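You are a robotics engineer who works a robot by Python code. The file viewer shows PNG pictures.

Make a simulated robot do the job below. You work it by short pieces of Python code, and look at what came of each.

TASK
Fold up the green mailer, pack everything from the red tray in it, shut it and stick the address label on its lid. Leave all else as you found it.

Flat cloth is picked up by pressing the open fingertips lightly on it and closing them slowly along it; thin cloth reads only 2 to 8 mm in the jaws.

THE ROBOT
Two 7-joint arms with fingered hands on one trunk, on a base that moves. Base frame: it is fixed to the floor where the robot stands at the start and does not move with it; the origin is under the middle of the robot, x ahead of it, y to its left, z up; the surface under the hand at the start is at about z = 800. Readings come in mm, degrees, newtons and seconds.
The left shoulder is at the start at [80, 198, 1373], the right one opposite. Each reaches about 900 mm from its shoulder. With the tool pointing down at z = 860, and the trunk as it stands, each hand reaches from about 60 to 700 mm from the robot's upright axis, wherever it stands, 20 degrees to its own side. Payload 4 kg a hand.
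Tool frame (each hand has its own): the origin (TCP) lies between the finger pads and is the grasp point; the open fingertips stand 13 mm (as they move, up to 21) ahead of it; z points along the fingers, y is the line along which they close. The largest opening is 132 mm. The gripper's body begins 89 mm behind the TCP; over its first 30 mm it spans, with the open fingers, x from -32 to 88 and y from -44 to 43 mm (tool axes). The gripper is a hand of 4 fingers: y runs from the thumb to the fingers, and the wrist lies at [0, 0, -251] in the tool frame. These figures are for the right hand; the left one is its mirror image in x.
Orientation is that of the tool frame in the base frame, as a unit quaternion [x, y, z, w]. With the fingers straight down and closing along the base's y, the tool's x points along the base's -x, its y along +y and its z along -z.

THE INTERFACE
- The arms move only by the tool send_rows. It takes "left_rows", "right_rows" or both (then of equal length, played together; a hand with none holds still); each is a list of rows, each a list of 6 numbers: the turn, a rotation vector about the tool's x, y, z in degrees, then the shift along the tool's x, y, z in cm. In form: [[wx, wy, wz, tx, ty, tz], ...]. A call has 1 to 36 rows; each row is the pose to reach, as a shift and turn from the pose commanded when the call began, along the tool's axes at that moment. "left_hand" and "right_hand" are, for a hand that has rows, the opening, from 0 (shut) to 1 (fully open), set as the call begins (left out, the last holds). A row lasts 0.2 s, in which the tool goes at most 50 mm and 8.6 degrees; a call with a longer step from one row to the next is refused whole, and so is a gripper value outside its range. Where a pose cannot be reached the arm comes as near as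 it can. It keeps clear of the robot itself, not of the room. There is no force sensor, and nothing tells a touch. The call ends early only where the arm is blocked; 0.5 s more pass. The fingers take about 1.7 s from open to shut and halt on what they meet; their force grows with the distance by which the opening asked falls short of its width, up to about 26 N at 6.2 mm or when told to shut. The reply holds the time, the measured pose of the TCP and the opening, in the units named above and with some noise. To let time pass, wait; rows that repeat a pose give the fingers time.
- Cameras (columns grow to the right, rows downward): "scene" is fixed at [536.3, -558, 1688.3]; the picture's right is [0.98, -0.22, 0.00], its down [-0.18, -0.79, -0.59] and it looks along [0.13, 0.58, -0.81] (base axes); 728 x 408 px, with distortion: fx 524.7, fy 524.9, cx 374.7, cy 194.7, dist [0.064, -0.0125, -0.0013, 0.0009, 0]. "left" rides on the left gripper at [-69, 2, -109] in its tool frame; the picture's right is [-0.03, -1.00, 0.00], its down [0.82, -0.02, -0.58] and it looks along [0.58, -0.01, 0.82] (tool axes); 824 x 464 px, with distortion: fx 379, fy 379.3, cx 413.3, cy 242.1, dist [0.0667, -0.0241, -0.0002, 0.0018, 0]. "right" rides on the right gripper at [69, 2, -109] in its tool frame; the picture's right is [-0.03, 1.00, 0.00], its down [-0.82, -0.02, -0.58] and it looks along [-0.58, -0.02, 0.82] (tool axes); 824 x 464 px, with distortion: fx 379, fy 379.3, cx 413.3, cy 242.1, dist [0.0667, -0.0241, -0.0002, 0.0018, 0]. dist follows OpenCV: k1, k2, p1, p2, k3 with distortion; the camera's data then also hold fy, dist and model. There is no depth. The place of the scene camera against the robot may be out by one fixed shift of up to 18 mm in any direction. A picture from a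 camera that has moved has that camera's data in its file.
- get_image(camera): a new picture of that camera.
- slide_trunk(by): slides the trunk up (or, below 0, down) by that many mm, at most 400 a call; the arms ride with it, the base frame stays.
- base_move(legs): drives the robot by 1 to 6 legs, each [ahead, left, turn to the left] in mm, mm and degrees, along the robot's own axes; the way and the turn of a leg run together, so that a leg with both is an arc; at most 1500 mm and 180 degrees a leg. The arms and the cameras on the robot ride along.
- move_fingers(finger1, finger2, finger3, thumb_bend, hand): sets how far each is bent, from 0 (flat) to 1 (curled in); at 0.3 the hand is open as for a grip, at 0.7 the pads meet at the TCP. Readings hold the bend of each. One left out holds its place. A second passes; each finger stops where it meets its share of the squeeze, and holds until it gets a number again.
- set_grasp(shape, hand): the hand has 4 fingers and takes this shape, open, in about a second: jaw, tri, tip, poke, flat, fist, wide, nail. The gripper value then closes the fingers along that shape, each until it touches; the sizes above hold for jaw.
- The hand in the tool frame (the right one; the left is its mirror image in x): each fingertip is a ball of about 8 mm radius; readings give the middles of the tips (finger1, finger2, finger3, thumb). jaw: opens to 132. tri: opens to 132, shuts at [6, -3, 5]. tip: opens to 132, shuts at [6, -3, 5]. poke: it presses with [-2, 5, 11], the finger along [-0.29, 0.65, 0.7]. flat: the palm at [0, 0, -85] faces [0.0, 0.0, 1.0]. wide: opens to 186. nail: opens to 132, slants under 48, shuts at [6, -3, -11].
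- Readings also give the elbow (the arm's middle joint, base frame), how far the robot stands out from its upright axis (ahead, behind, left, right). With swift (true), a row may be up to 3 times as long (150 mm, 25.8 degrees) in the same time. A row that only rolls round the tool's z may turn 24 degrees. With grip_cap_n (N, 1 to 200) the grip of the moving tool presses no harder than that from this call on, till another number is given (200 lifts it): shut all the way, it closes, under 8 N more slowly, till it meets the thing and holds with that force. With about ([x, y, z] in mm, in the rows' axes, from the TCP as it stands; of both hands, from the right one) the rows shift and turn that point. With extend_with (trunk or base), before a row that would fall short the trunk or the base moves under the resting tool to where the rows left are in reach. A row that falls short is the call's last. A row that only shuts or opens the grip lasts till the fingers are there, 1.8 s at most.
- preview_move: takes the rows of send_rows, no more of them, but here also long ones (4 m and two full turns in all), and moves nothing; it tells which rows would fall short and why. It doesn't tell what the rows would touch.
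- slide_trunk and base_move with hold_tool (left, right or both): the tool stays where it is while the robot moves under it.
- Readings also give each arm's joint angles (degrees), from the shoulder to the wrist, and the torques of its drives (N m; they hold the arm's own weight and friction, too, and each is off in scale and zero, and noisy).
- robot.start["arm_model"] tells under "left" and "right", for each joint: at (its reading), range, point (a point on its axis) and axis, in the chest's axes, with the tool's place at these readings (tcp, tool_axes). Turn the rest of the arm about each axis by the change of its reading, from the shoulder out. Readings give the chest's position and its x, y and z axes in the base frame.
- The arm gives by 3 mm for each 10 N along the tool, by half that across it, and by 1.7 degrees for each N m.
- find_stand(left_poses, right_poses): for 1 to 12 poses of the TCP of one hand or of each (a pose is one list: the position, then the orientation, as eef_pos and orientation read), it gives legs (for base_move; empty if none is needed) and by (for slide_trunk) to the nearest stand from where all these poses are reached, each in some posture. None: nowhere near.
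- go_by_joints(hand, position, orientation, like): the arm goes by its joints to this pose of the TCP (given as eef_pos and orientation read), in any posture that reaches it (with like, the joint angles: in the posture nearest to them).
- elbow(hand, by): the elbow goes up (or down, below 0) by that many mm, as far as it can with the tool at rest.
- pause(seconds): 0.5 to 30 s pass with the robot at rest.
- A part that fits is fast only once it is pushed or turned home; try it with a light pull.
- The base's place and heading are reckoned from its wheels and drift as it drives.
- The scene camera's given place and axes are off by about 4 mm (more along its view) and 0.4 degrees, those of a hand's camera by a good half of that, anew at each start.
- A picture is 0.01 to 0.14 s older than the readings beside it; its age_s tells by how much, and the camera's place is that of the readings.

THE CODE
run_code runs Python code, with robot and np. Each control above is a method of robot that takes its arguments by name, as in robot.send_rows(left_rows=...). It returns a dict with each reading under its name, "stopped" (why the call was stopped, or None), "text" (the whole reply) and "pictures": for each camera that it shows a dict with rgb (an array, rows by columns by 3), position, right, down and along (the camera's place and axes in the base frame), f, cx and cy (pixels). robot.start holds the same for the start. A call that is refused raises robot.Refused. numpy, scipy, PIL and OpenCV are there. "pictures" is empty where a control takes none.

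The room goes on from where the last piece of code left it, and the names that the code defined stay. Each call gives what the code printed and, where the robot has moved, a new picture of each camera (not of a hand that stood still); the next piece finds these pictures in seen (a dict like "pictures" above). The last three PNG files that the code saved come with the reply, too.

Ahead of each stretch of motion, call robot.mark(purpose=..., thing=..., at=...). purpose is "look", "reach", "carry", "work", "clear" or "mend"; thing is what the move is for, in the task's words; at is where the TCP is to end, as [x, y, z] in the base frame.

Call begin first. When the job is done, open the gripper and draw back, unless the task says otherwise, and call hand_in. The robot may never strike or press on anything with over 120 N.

Request:
begin()

```text
The code runs in /workdir/runs/start0.
clock: 0.0
left_eef_pos: [378.1, 461.4, 972.2]
left_orientation: [0.0, 1.0, -0.001, -0.001]
left_width: 131.8
left_shape: jaw
left_bend: [0.3, 0.3, 0.3, 0.3]
left_fingertips: [[-18.1, 73.6, 5.5], [18.4, 74.0, 5.3], [17.5, -73.8, 5.5], [-18.1, -74.5, 4.7]]
left_joint angles: [41.7, -11.1, 55.1, 74.0, 105.8, 163.9, 154.1]
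left_joint torques: [-0.95, 10.82, 12.82, 6.62, 0.1, -0.06, 0.33]
left_elbow: [163.4, 273.0, 1112.1]
right_eef_pos: [364.5, -133.4, 1029.1]
right_orientation: [0.0, 1.0, -0.001, -0.001]
right_width: 131.9
right_shape: jaw
right_bend: [0.3, 0.3, 0.3, 0.3]
right_fingertips: [[18.2, 74.4, 5.3], [-18.1, 74.9, 5.3], [-17.9, -73.6, 5.3], [17.0, -74.1, 5.7]]
right_joint angles: [-12.7, -52.8, 94.3, 76.6, 105.8, 163.9, 28.5]
right_joint torques: [0.09, 3.36, 11.92, 5.37, -0.06, 0.07, 0.03]
right_elbow: [85.7, -197.6, 1168.7]
trunk travel left (down, up): [-783.0, 57.0]
robot x, y, heading: [2.3, 2.4, -0.1]
stands out: [472.0, 275.0, 545.0, 290.0]
chest position: [3.1, 1.5, 1373.6]
chest axes: [[1.0, 0.0, -0.0012], [0.0, 1.0, -0.0007], [0.0012, 0.0007, 1.0]]
at 0 s; pictures: scene, right, left
```

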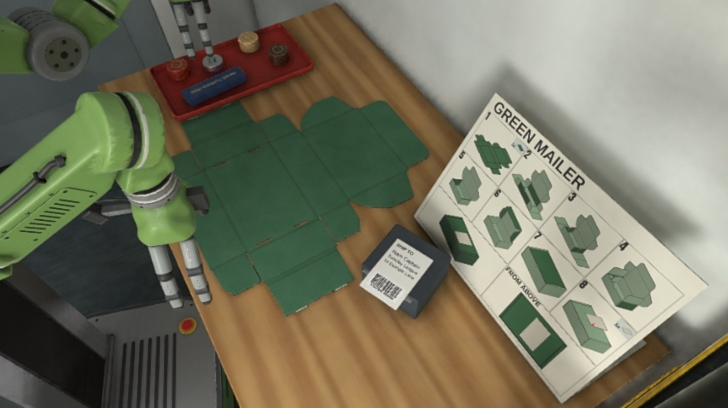

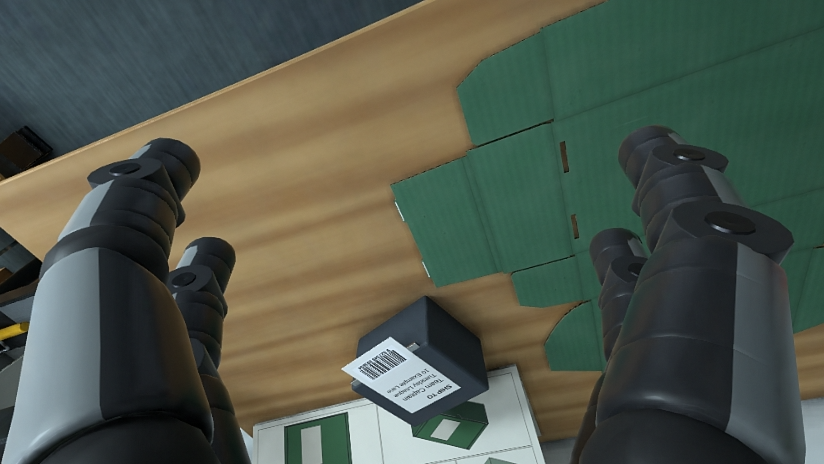

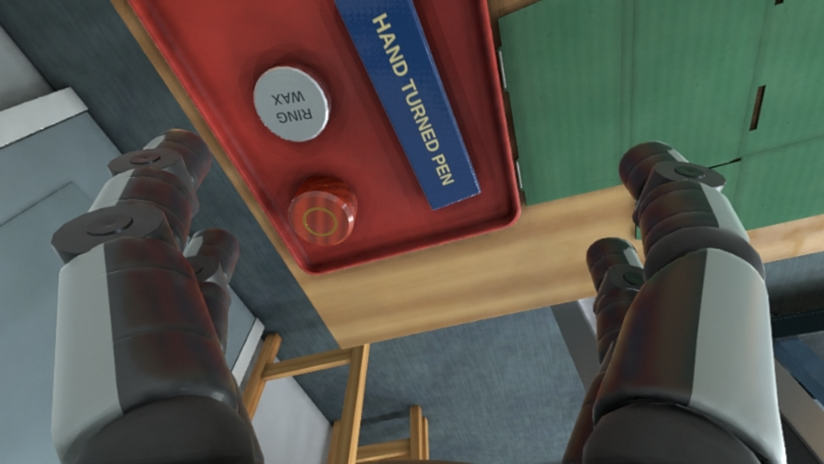

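```python
import numpy as np, cv2, json
from PIL import Image
st=robot.start
print(st.keys())
for k,v in st['pictures'].items():
    print(k,{kk:(vv if kk!='rgb' else vv.shape) for kk,vv in v.items()})
print(json.dumps(st['arm_model'],default=str))
def save(name,img,box=None,s=1):
    if box: img=img[box[1]:box[3],box[0]:box[2]]
    img=cv2.resize(img,None,fx=s,fy=s,interpolation=cv2.INTER_CUBIC)
    Image.fromarray(img).save(name)
sc=st['pictures']['scene']['rgb']
save('a.png',sc,(405,80,720,408),4)
save('b.png',sc,(140,10,460,330),4)
```

```text
dict_keys(['stopped', 'text', 'clock', 'left_eef_pos', 'left_orientation', 'left_width', 'left_shape', 'left_bend', 'left_fingertips', 'left_joint angles', 'left_joint torques', 'left_elbow', 'right_eef_pos', 'right_orientation', 'right_width', 'right_shape', 'right_bend', 'right_fingertips', 'right_joint angles', 'right_joint torques', 'right_elbow', 'trunk travel left (down, up)', 'robot x, y, heading', 'stands out', 'chest position', 'chest axes', 'pictures', 'arm_model'])
scene {'position': array([ 536.3, -558. , 1688.3]), 'right': array([ 0.9756, -0.2197,  0.    ]), 'down': array([-0.1775, -0.7879, -0.5897]), 'along': array([ 0.1296,  0.5752, -0.8077]), 'f': 524.7, 'cx': 374.7, 'cy': 194.7, 'fy': 524.9, 'dist': array([ 0.064 , -0.0125, -0.0013,  0.0009,  0.    ]), 'model': 'radial', 'age_s': 0.059, 'rgb': (408, 728, 3)}
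right {'position': array([ 295.6, -131.3, 1139.7]), 'right': array([ 0.0244,  0.9997, -0.001 ]), 'down': array([ 0.8168, -0.0193,  0.5766]), 'along': array([ 0.5764, -0.0148, -0.817 ]), 'f': 379.0, 'cx': 413.3, 'cy': 242.1, 'fy': 379.3, 'dist': array([ 0.0667, -0.0241, -0.0002,  0.0018,  0.    ]), 'model': 'radial', 'age_s': 0.035, 'rgb': (464, 824, 3)}
left {'position': array([ 446.2,  464.6, 1081.3]), 'right': array([ 0.0243, -0.9997,  0.0025]), 'down': array([-0.8155, -0.0183,  0.5785]), 'along': array([-0.5783, -0.0161, -0.8157]), 'f': 379.0, 'cx': 413.3, 'cy': 242.1, 'fy': 379.3, 'dist': array([ 0.0667, -0.0241, -0.0002,  0.0018,  0.    ]), 'model': 'radial', 'age_s': 0.042, 'rgb': (464, 824, 3)}
{"left": {"at": [41.72, -11.11, 55.06, 74.04, 105.83, 163.87, 154.09], "range": [[-107.0, 107.0], [-66.0, 124.0], [-26.0, 95.0], [2.0, 147.0], [-164.0, 164.0], [-164.0, 164.0], [-172.0, 172.0]], "point": [[78.2, 196.5, 100.4], [78.3, 196.6, 0.4], [54.4, 175.1, -164.5], [160.9, 270.0, -260.2], [237.8, 338.6, -246.0], [374.5, 460.5, -148.4], [374.5, 460.5, -218.4]], "axis": [[-0.0012, -0.0007, 1.0], [0.6654, -0.7465, 0.0003], [0.6654, -0.7465, 0.0003], [0.6654, -0.7465, 0.0003], [-0.6585, -0.5873, -0.4706], [-0.7794, -0.3781, 0.4996], [-0.0007, 0.0001, 1.0]], "slides": [false, false, false, false, false, false, false], "tcp": [374.6, 460.5, -399.7], "tool_axes": [[-1.0, 0.0002, -0.0007], [0.0002, 1.0, -0.0001], [0.0007, -0.0001, -1.0]]}, "right": {"at": [-12.71, -52.77, 94.26, 76.57, 105.82, 163.87, 28.52], "range": [[-107.0, 107.0], [-66.0, 124.0], [-26.0, 95.0], [2.0, 147.0], [-164.0, 164.0], [-164.0, 164.0], [-172.0, 172.0]], "point": [[78.2, -198.6, 100.1], [78.3, -198.5, 0.1], [-52.0, -227.8, -101.7], [83.0, -197.4, -203.4], [183.6, -174.7, -189.2], [362.1, -134.5, -91.3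], [362.2, -134.4, -161.3]], "axis": [[0.0012, 0.0007, -1.0], [0.2199, -0.9755, -0.0004], [0.2199, -0.9755, -0.0004], [0.2199, -0.9755, -0.0004], [0.8603, 0.1937, 0.4716], [0.7616, 0.4139, -0.4987], [0.0015, 0.0007, -1.0]], "slides": [false, false, false, false, false, false, false], "tcp": [362.4, -134.3, -342.7], "tool_axes": [[-1.0, 0.0, -0.0015], [0.0, 1.0, 0.0007], [0.0015, 0.0007, -1.0]]}}
at 0 s; pictures: a.png, b.png
```

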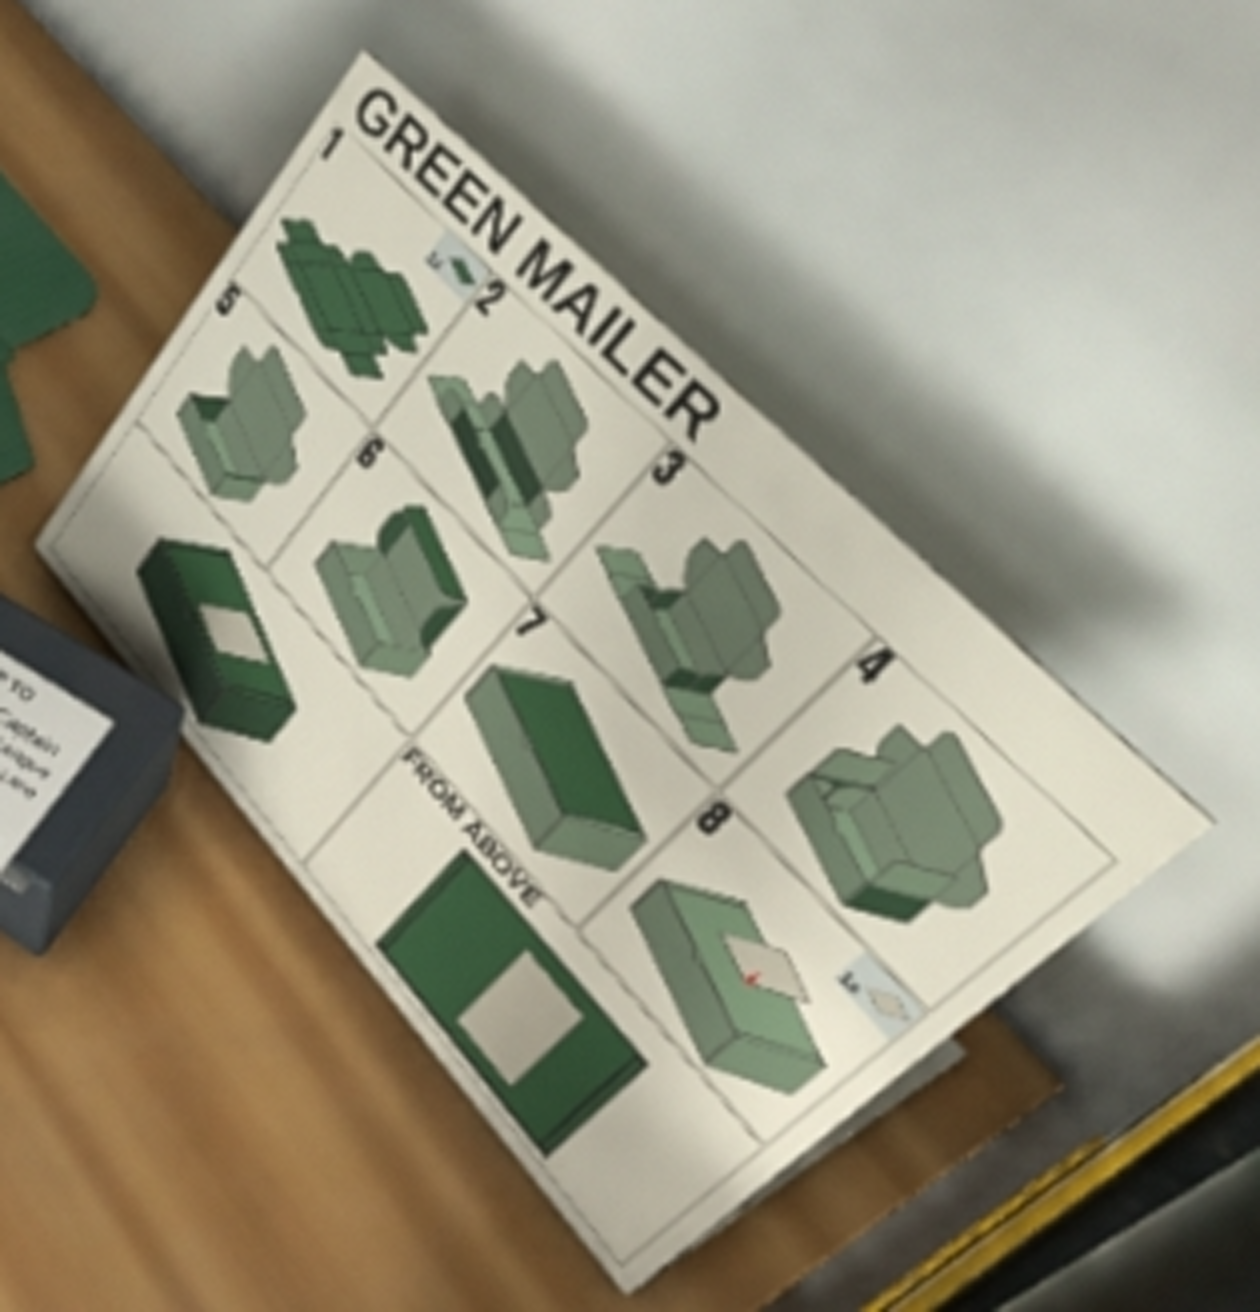

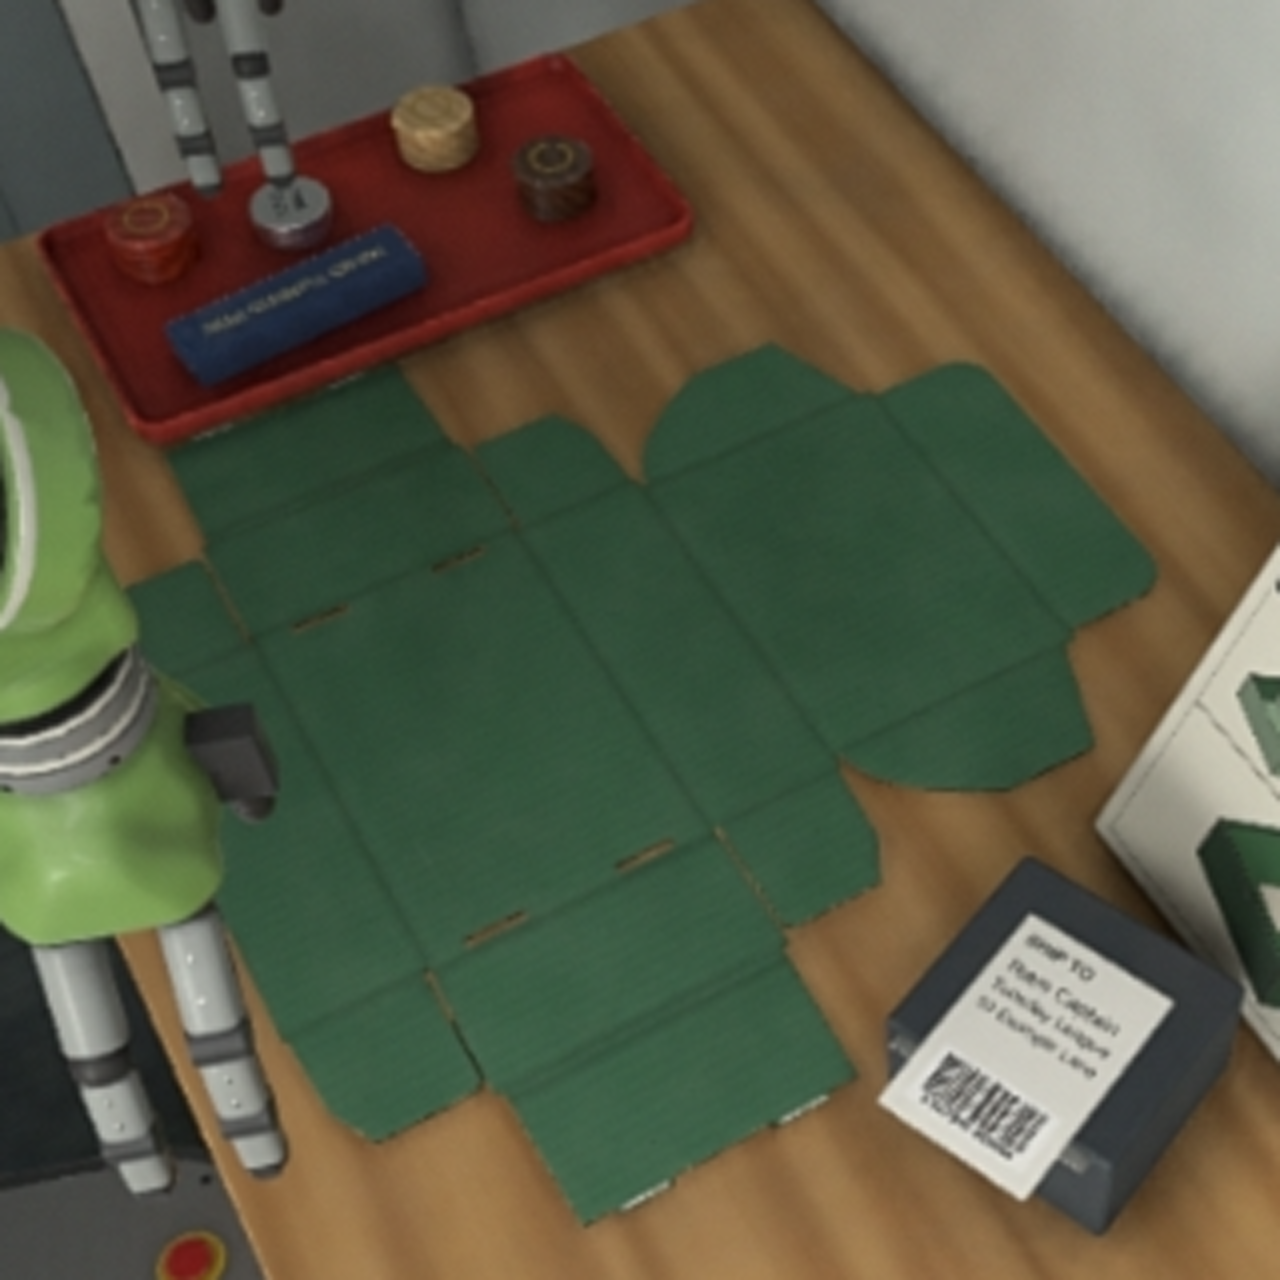

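```python
from scipy.spatial.transform import Rotation as R
def Kof(c): return np.array([[c['f'],0,c['cx']],[0,c['fy'],c['cy']],[0,0,1.]])
def proj(c,P):
    P=np.asarray(P,float); sh=P.shape[:-1]; P=P.reshape(-1,3)-c['position']
    z=P@c['along']; x=P@c['right']/z; y=P@c['down']/z
    k1,k2,p1,p2,k3=c['dist']; r2=x*x+y*y; r2c=np.minimum(r2,2.2)
    g=1+k1*r2c+k2*r2c**2
    xd=x*g+2*p1*x*y+p2*(r2+2*x*x); yd=y*g+p1*(r2+2*y*y)+2*p2*x*y
    o=np.stack([c['f']*xd+c['cx'],c['fy']*yd+c['cy']],-1); o[z<=0]=-1e4
    return o.reshape(sh+(2,))
def ray(c,uv):
    p=cv2.undistortPointsIter(np.array([[uv]],float),Kof(c),np.array(c['dist'],float),None,None,(3,50,1e-9))[0,0]
    d=c['right']*p[0]+c['down']*p[1]+c['along']; return d/np.linalg.norm(d)
def hit(c,uv,z=800):
    d=ray(c,uv); return c['position']+d*(z-c['position'][2])/d[2]
def tri(obs):
    A=np.zeros((3,3)); b=np.zeros(3)
    for c,uv in obs:
        d=ray(c,uv); M=np.eye(3)-np.outer(d,d); A+=M; b+=M@c['position']
    p=np.linalg.solve(A,b)
    return p,[float(np.linalg.norm(np.cross(p-c['position'],ray(c,uv)))) for c,uv in obs]
def ortho(c,xr,yr,z=800,s=2,grid=50):
    # picture: up = +x, left = +y
    xs=np.arange(xr[1],xr[0],-1/s); ys=np.arange(yr[1],yr[0],-1/s)
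    Y,X=np.meshgrid(ys,xs); P=np.stack([X,Y,np.full_like(X,z)],-1)
    uv=proj(c,P).astype(np.float32)
    im=cv2.remap(c['rgb'],uv[...,0],uv[...,1],cv2.INTER_CUBIC).copy()
    if grid:
        for x in range(int(np.ceil(xr[0]/grid))*grid,int(xr[1]),grid):
            r=int((xr[1]-x)*s); cv2.line(im,(0,r),(12,r),(255,255,0),1); cv2.putText(im,str(x),(14,r+4),0,0.4,(255,255,0),1)
            for y in range(int(np.ceil(yr[0]/grid))*grid,int(yr[1]),grid):
                cv2.drawMarker(im,(int((yr[1]-y)*s),r),(255,255,0),0,5,1)
        for y in range(int(np.ceil(yr[0]/grid))*grid,int(yr[1]),grid):
            cc=int((yr[1]-y)*s); cv2.putText(im,str(y),(cc-12,12),0,0.4,(255,255,0),1)
    return im
P0=st['pictures']
# average several scene pictures
ims=[robot.get_image(camera='scene') for _ in range(6)]
print(ims[0].keys())
avg=np.mean([i['pictures']['scene']['rgb'].astype(float) for i in ims],0).astype(np.uint8)
S0=dict(P0['scene']); S0['rgb']=avg
src=np.float32([[405+362/4,80+50/4],[405+1215/4,80+822/4],[405+628/4,80+1295/4],[405+35/4,80+545/4]])
H=cv2.getPerspectiveTransform(src,np.float32([[0,0],[1500,0],[1500,1100],[0,1100]]))
Image.fromarray(cv2.warpPerspective(avg,H,(1500,1100),flags=cv2.INTER_LANCZOS4)).save('a.png')
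Image.fromarray(ortho(S0,(200,850),(-300,650),800,1.6)).save('b.png')
Image.fromarray(ortho(P0['right'],(200,850),(-300,400),800,1.8)).save('c.png')
```

```text
dict_keys(['stopped', 'text', 'taken', 'pictures'])
at 0 s; pictures: a.png, b.png, c.png
```

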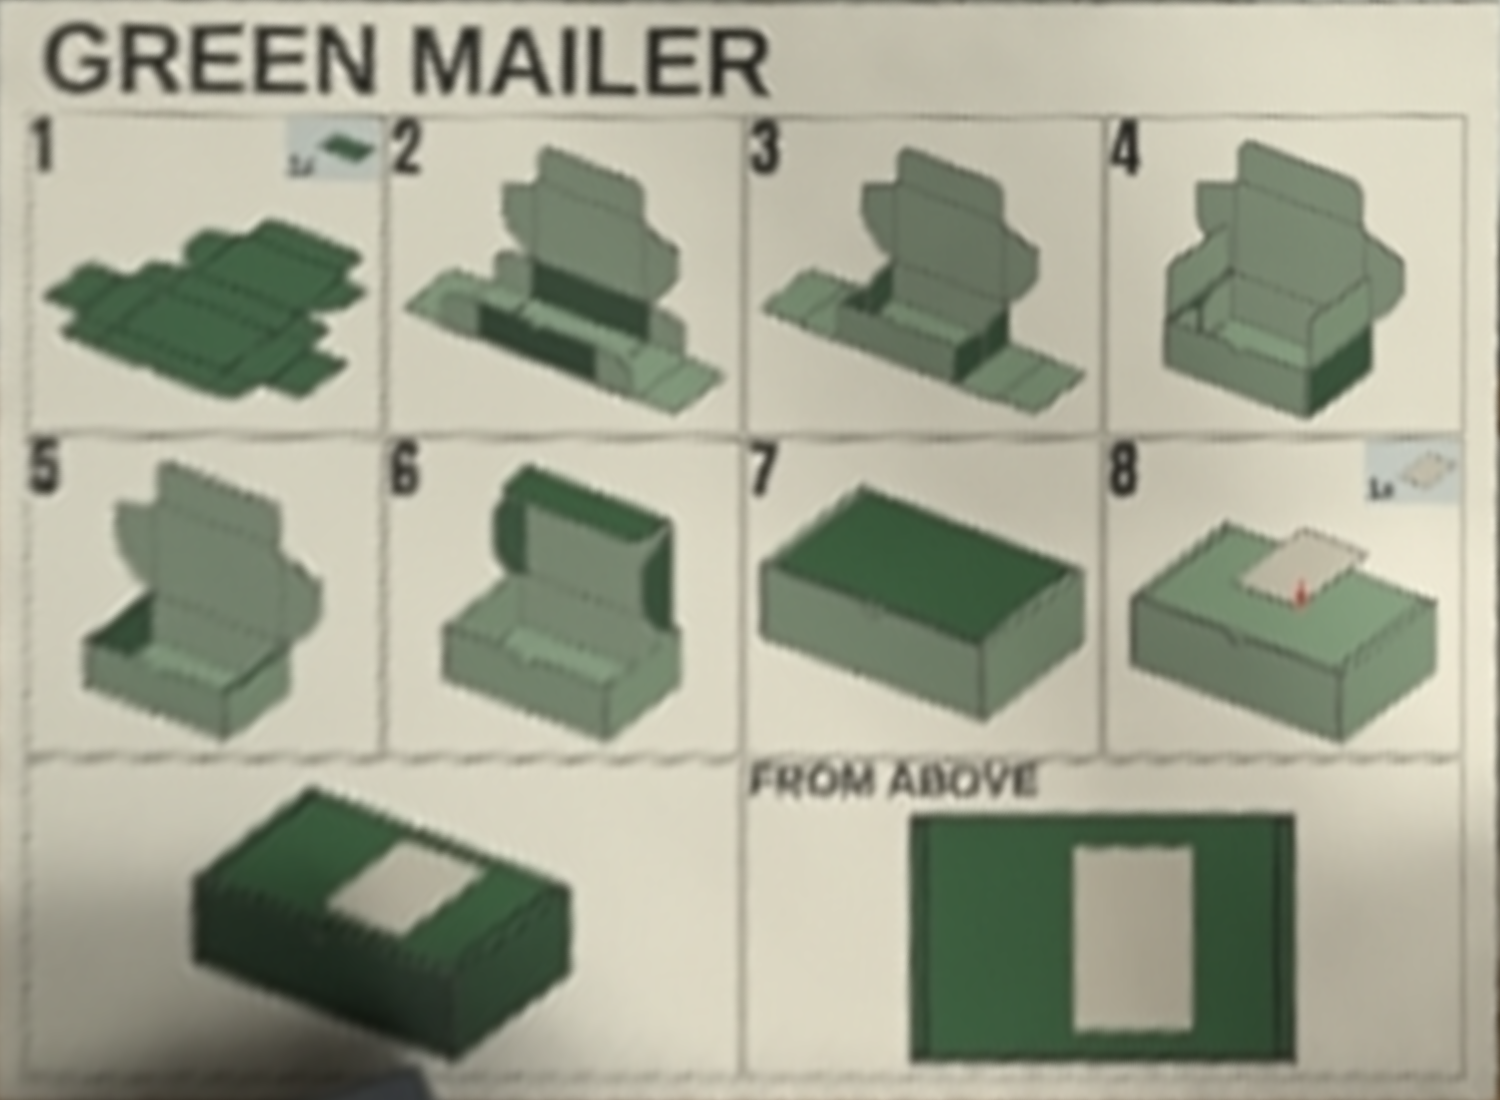

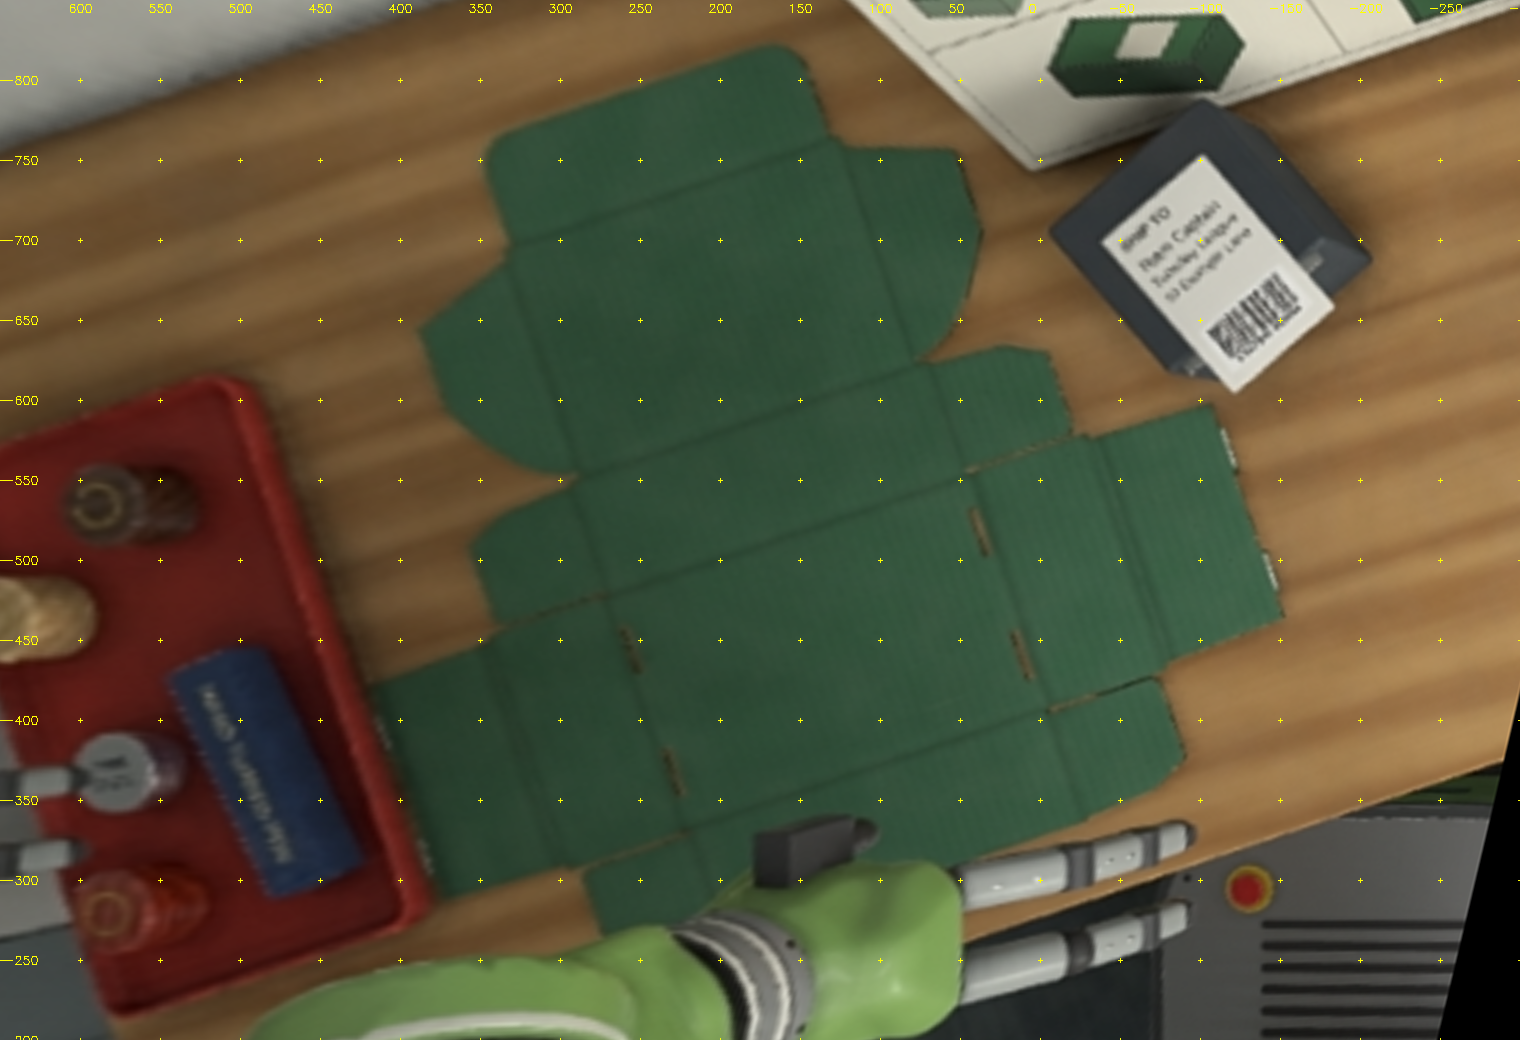

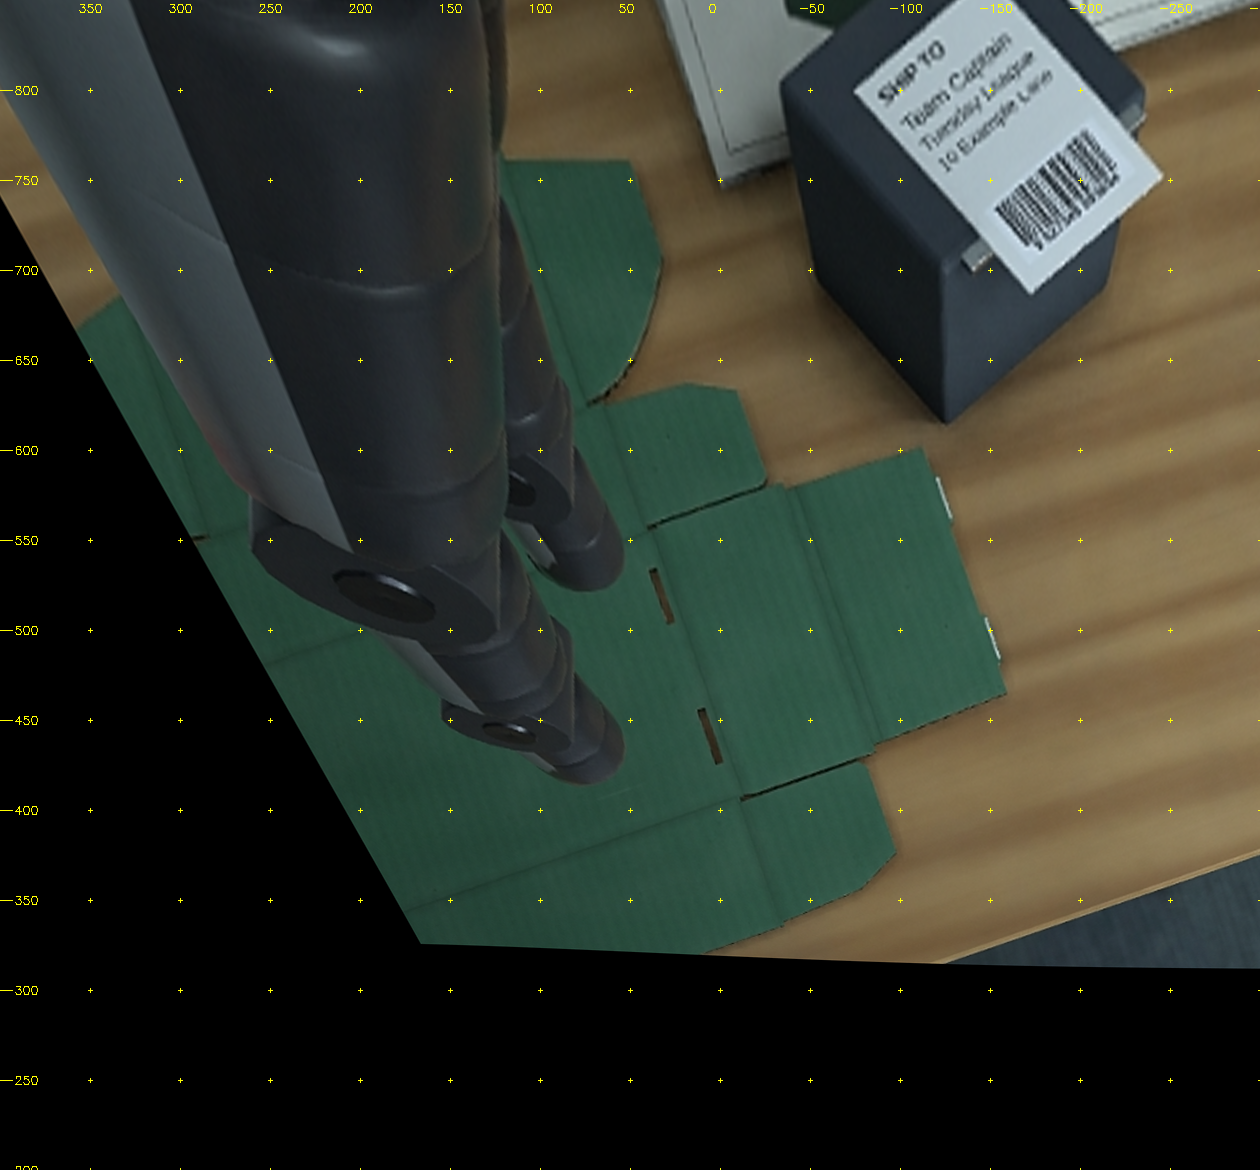

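```python
def snap(cam,n=4):
    L=[robot.get_image(camera=cam)['pictures'][cam] for _ in range(n)]
    c=dict(L[-1]); c['rgb']=np.mean([l['rgb'].astype(float) for l in L],0).astype(np.uint8)
    for k in('position','right','down','along'): c[k]=np.mean([l[k] for l in L],0)
    return c
R0=snap('right',6); L0=snap('left',6); S0=snap('scene',10)
def frame(x,y,a):
    a=np.radians(a); T=np.eye(4); T[:2,:2]=[[np.cos(a),-np.sin(a)],[np.sin(a),np.cos(a)]]; T[:3,3]=[x,y,800]; return T
def tf(T,P): return np.asarray(P,float)@T[:3,:3].T+T[:3,3]
def orthoB(c,T,xr,yr,z=0,s=2,grid=20,gain=1.0):
    xs=np.arange(xr[1],xr[0],-1/s); ys=np.arange(yr[1],yr[0],-1/s)
    Y,X=np.meshgrid(ys,xs); P=tf(T,np.stack([X,Y,np.full_like(X,z)],-1))
    uv=proj(c,P).astype(np.float32)
    im=cv2.remap(c['rgb'],uv[...,0],uv[...,1],cv2.INTER_CUBIC)
    im=np.clip(im*float(gain),0,255).astype(np.uint8).copy()
    if grid:
        for x in range(int(np.ceil(xr[0]/grid))*grid,int(xr[1]),grid):
            r=int(round((xr[1]-x)*s)); cv2.putText(im,str(x),(2,r+4),0,0.4,(255,255,0),1)
            for y in range(int(np.ceil(yr[0]/grid))*grid,int(yr[1]),grid):
                cv2.drawMarker(im,(int(round((yr[1]-y)*s)),r),(255,255,0),0,3,1)
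        for y in range(int(np.ceil(yr[0]/grid))*grid,int(yr[1]),grid):
            cc=int((yr[1]-y)*s); cv2.putText(im,str(y),(cc-12,12),0,0.35,(255,255,0),1)
    return im
TB=frame(443,130,19)
Image.fromarray(orthoB(S0,TB,(-220,420),(-340,340),2,2.2,gain=1.6)).save('a.png')
Image.fromarray(orthoB(R0,TB,(-220,320),(-340,60),2,2.8,gain=1.6)).save('b.png')
Image.fromarray(orthoB(L0,TB,(-240,100),(0,520),2,2.8,gain=1.2)).save('c.png')
```

```text
at 0 s; pictures: a.png, b.png, c.png
```

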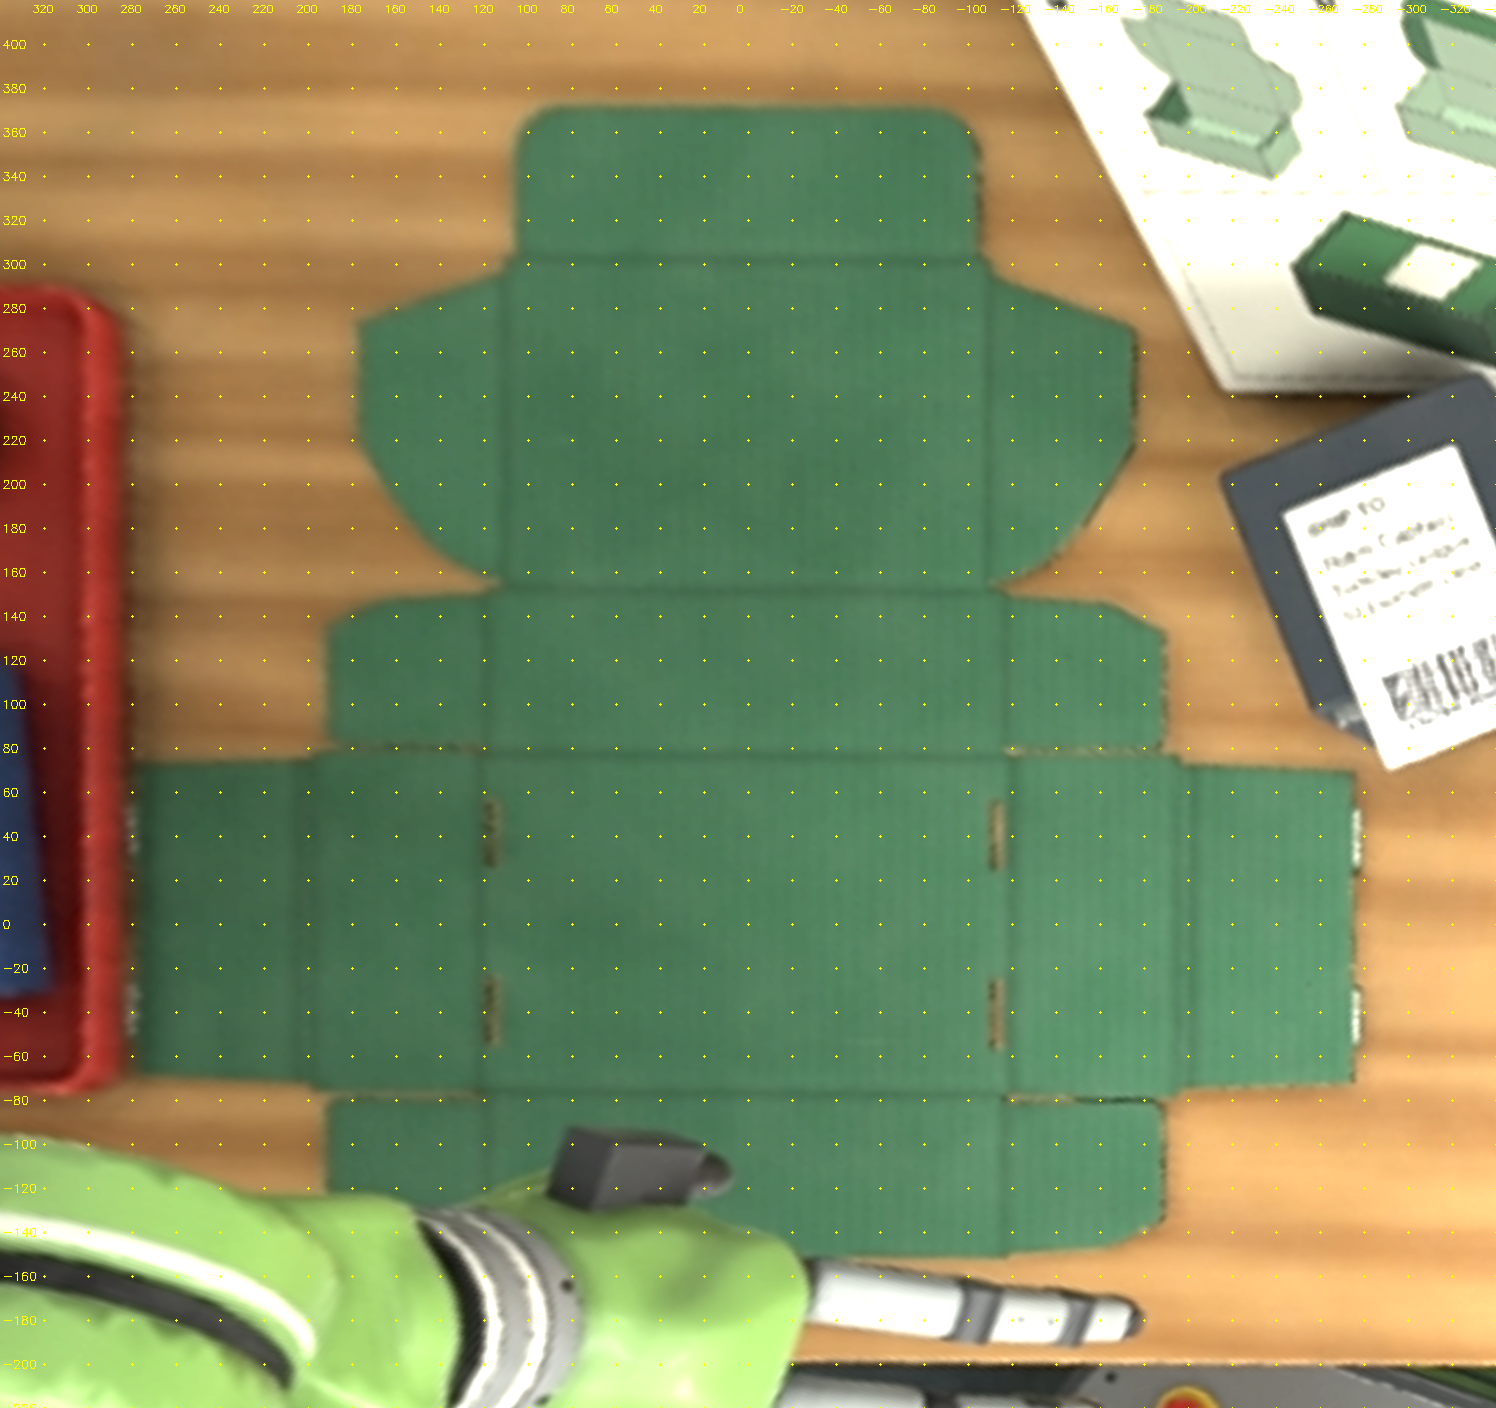

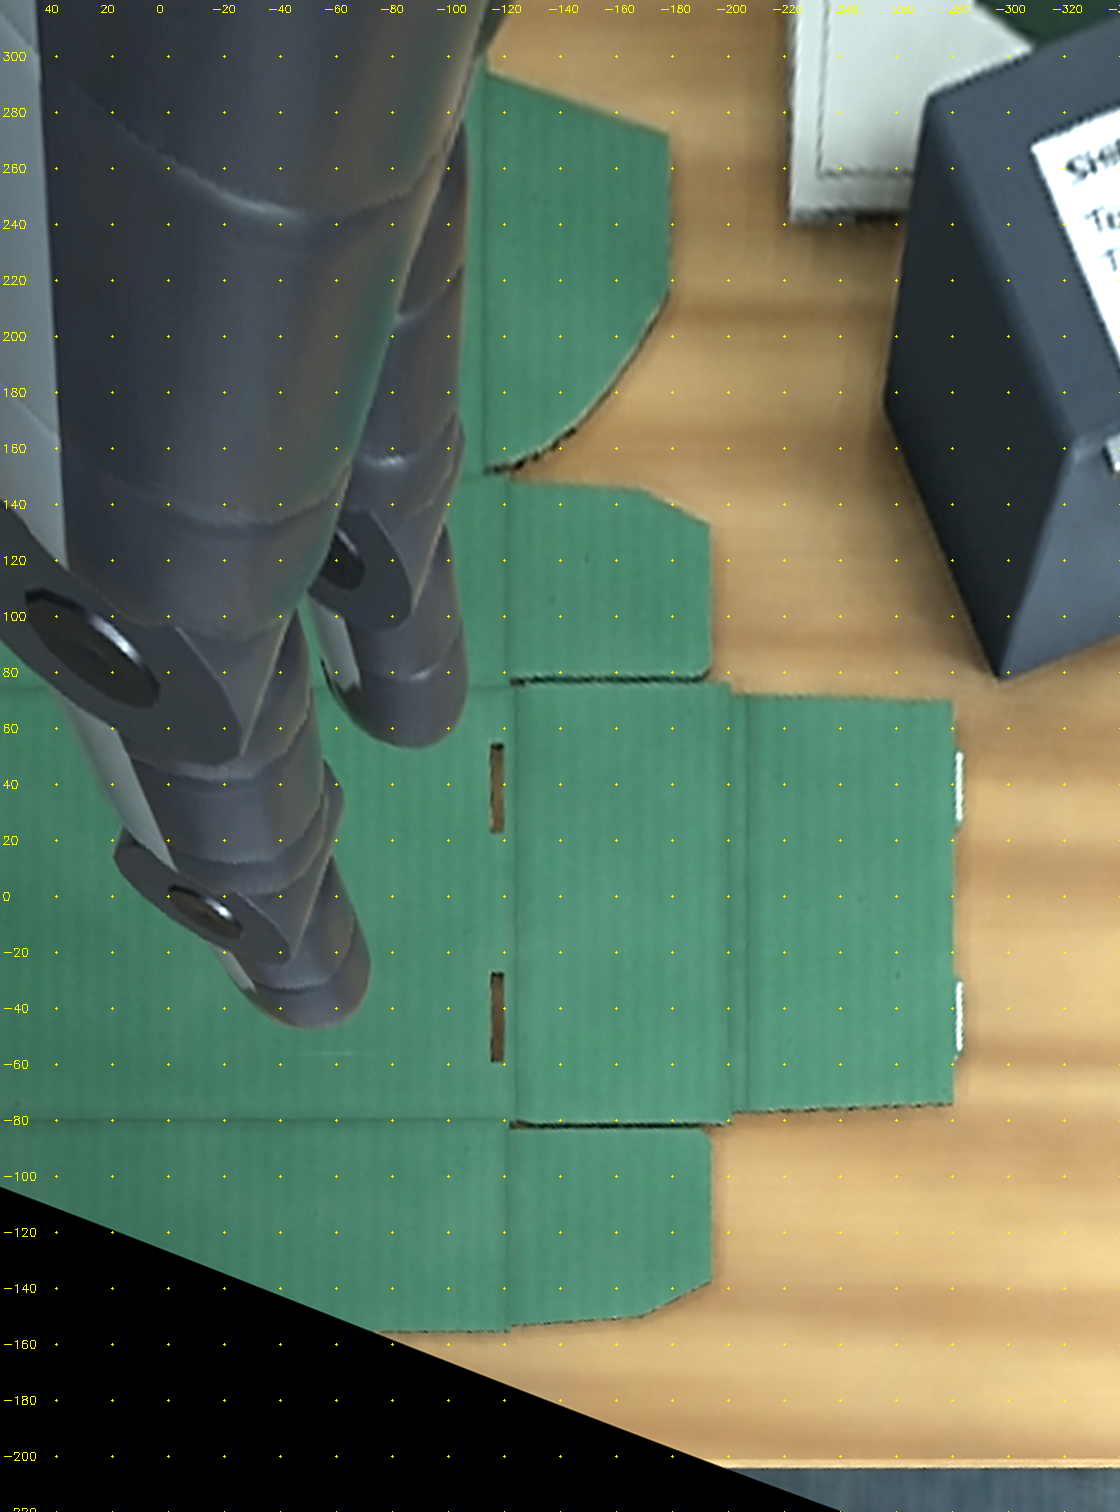

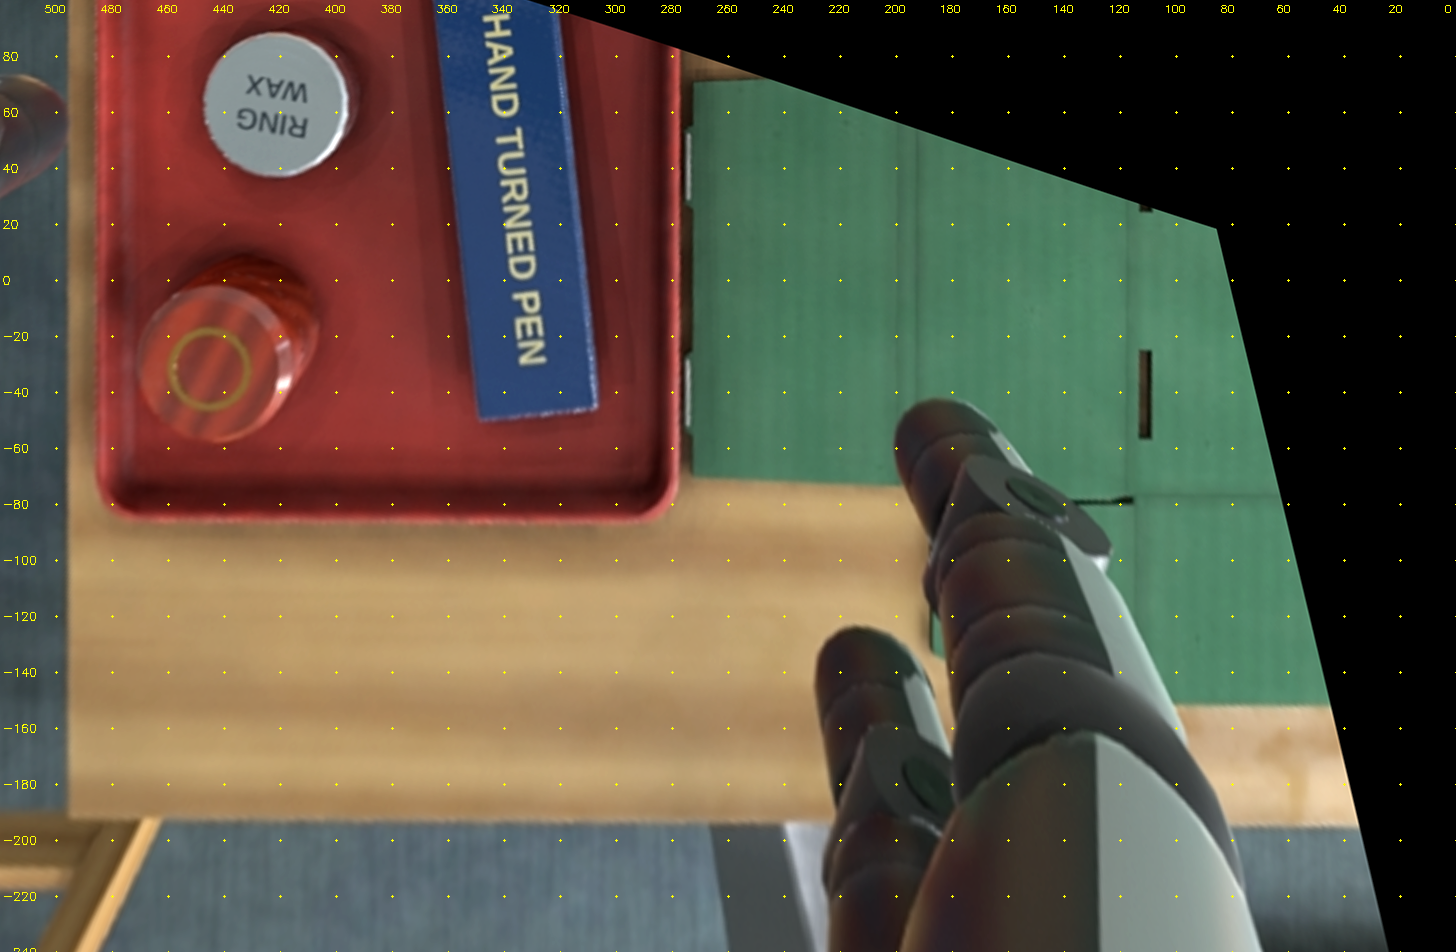

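```python
AM=st['arm_model']
def chestT(r):
    T=np.eye(4); T[:3,:3]=np.array(r['chest axes']).T; T[:3,3]=r['chest position']; return T
def fk(h,q,C):
    m=AM[h]; T=np.eye(4); pts=[];axs=[]
    for i in range(7):
        a=np.array(m['axis'][i]); a=a/np.linalg.norm(a); p=np.array(m['point'][i])
        pts.append(tf(C@T,p)); axs.append((C@T)[:3,:3]@a)
        Rm=R.from_rotvec(a*np.radians(q[i]-m['at'][i])).as_matrix()
        D=np.eye(4); D[:3,:3]=Rm; D[:3,3]=p-Rm@p; T=T@D
    E=np.eye(4); E[:3,:3]=R.from_matrix(np.array(m['tool_axes']).T).as_matrix(); E[:3,3]=m['tcp']
    return C@T@E,np.array(pts),np.array(axs)
def poseT(r,h):
    T=np.eye(4); T[:3,:3]=R.from_quat(r[h+'_orientation']).as_matrix(); T[:3,3]=r[h+'_eef_pos']; return T
C0=chestT(st)
for h in('left','right'):
    T,p,a=fk(h,st[h+'_joint angles'],C0); print(T.round(2),p.round())
im=cv2.resize(S0['rgb'],None,fx=4,fy=4,interpolation=cv2.INTER_CUBIC)
Tr=poseT(st,'right')
for z in range(0,-301,-50):
    for x in (-100,-50,0,50,100):
        uv=(proj(S0,tf(Tr,[x,0,z]))+0.5)*4; cv2.circle(im,tuple(int(v) for v in uv),3,(255,0,0),-1)
        cv2.putText(im,f'{x},{z}',tuple(int(v) for v in uv),0,0.4,(255,255,255),1)
for t in st['right_fingertips']:
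    uv=(proj(S0,tf(Tr,t))+0.5)*4; cv2.circle(im,tuple(int(v) for v in uv),4,(0,0,255),-1)
Image.fromarray(im[0:1300,0:1200]).save('a.png')
save('b.png',R0['rgb'],(560,100,824,464),3)
```

```text
[[ -1.    -0.    -0.   377.39]
 [ -0.     1.    -0.   461.69]
 [  0.    -0.    -1.   973.3 ]
 [  0.     0.     0.     1.  ]] [[  81.  198. 1474.]
 [  81.  198. 1374.]
 [  57.  177. 1209.]
 [ 164.  271. 1113.]
 [ 241.  340. 1127.]
 [ 378.  462. 1225.]
 [ 378.  462. 1155.]]
[[-1.00000e+00  0.00000e+00  0.00000e+00  3.65120e+02]
 [ 0.00000e+00  1.00000e+00  0.00000e+00 -1.33050e+02]
 [-0.00000e+00  0.00000e+00 -1.00000e+00  1.03085e+03]
 [ 0.00000e+00  0.00000e+00  0.00000e+00  1.00000e+00]] [[  81. -197. 1474.]
 [  81. -197. 1374.]
 [ -49. -226. 1272.]
 [  86. -196. 1170.]
 [ 186. -173. 1184.]
 [ 365. -133. 1282.]
 [ 365. -133. 1212.]]
at 0 s; pictures: a.png, b.png
```

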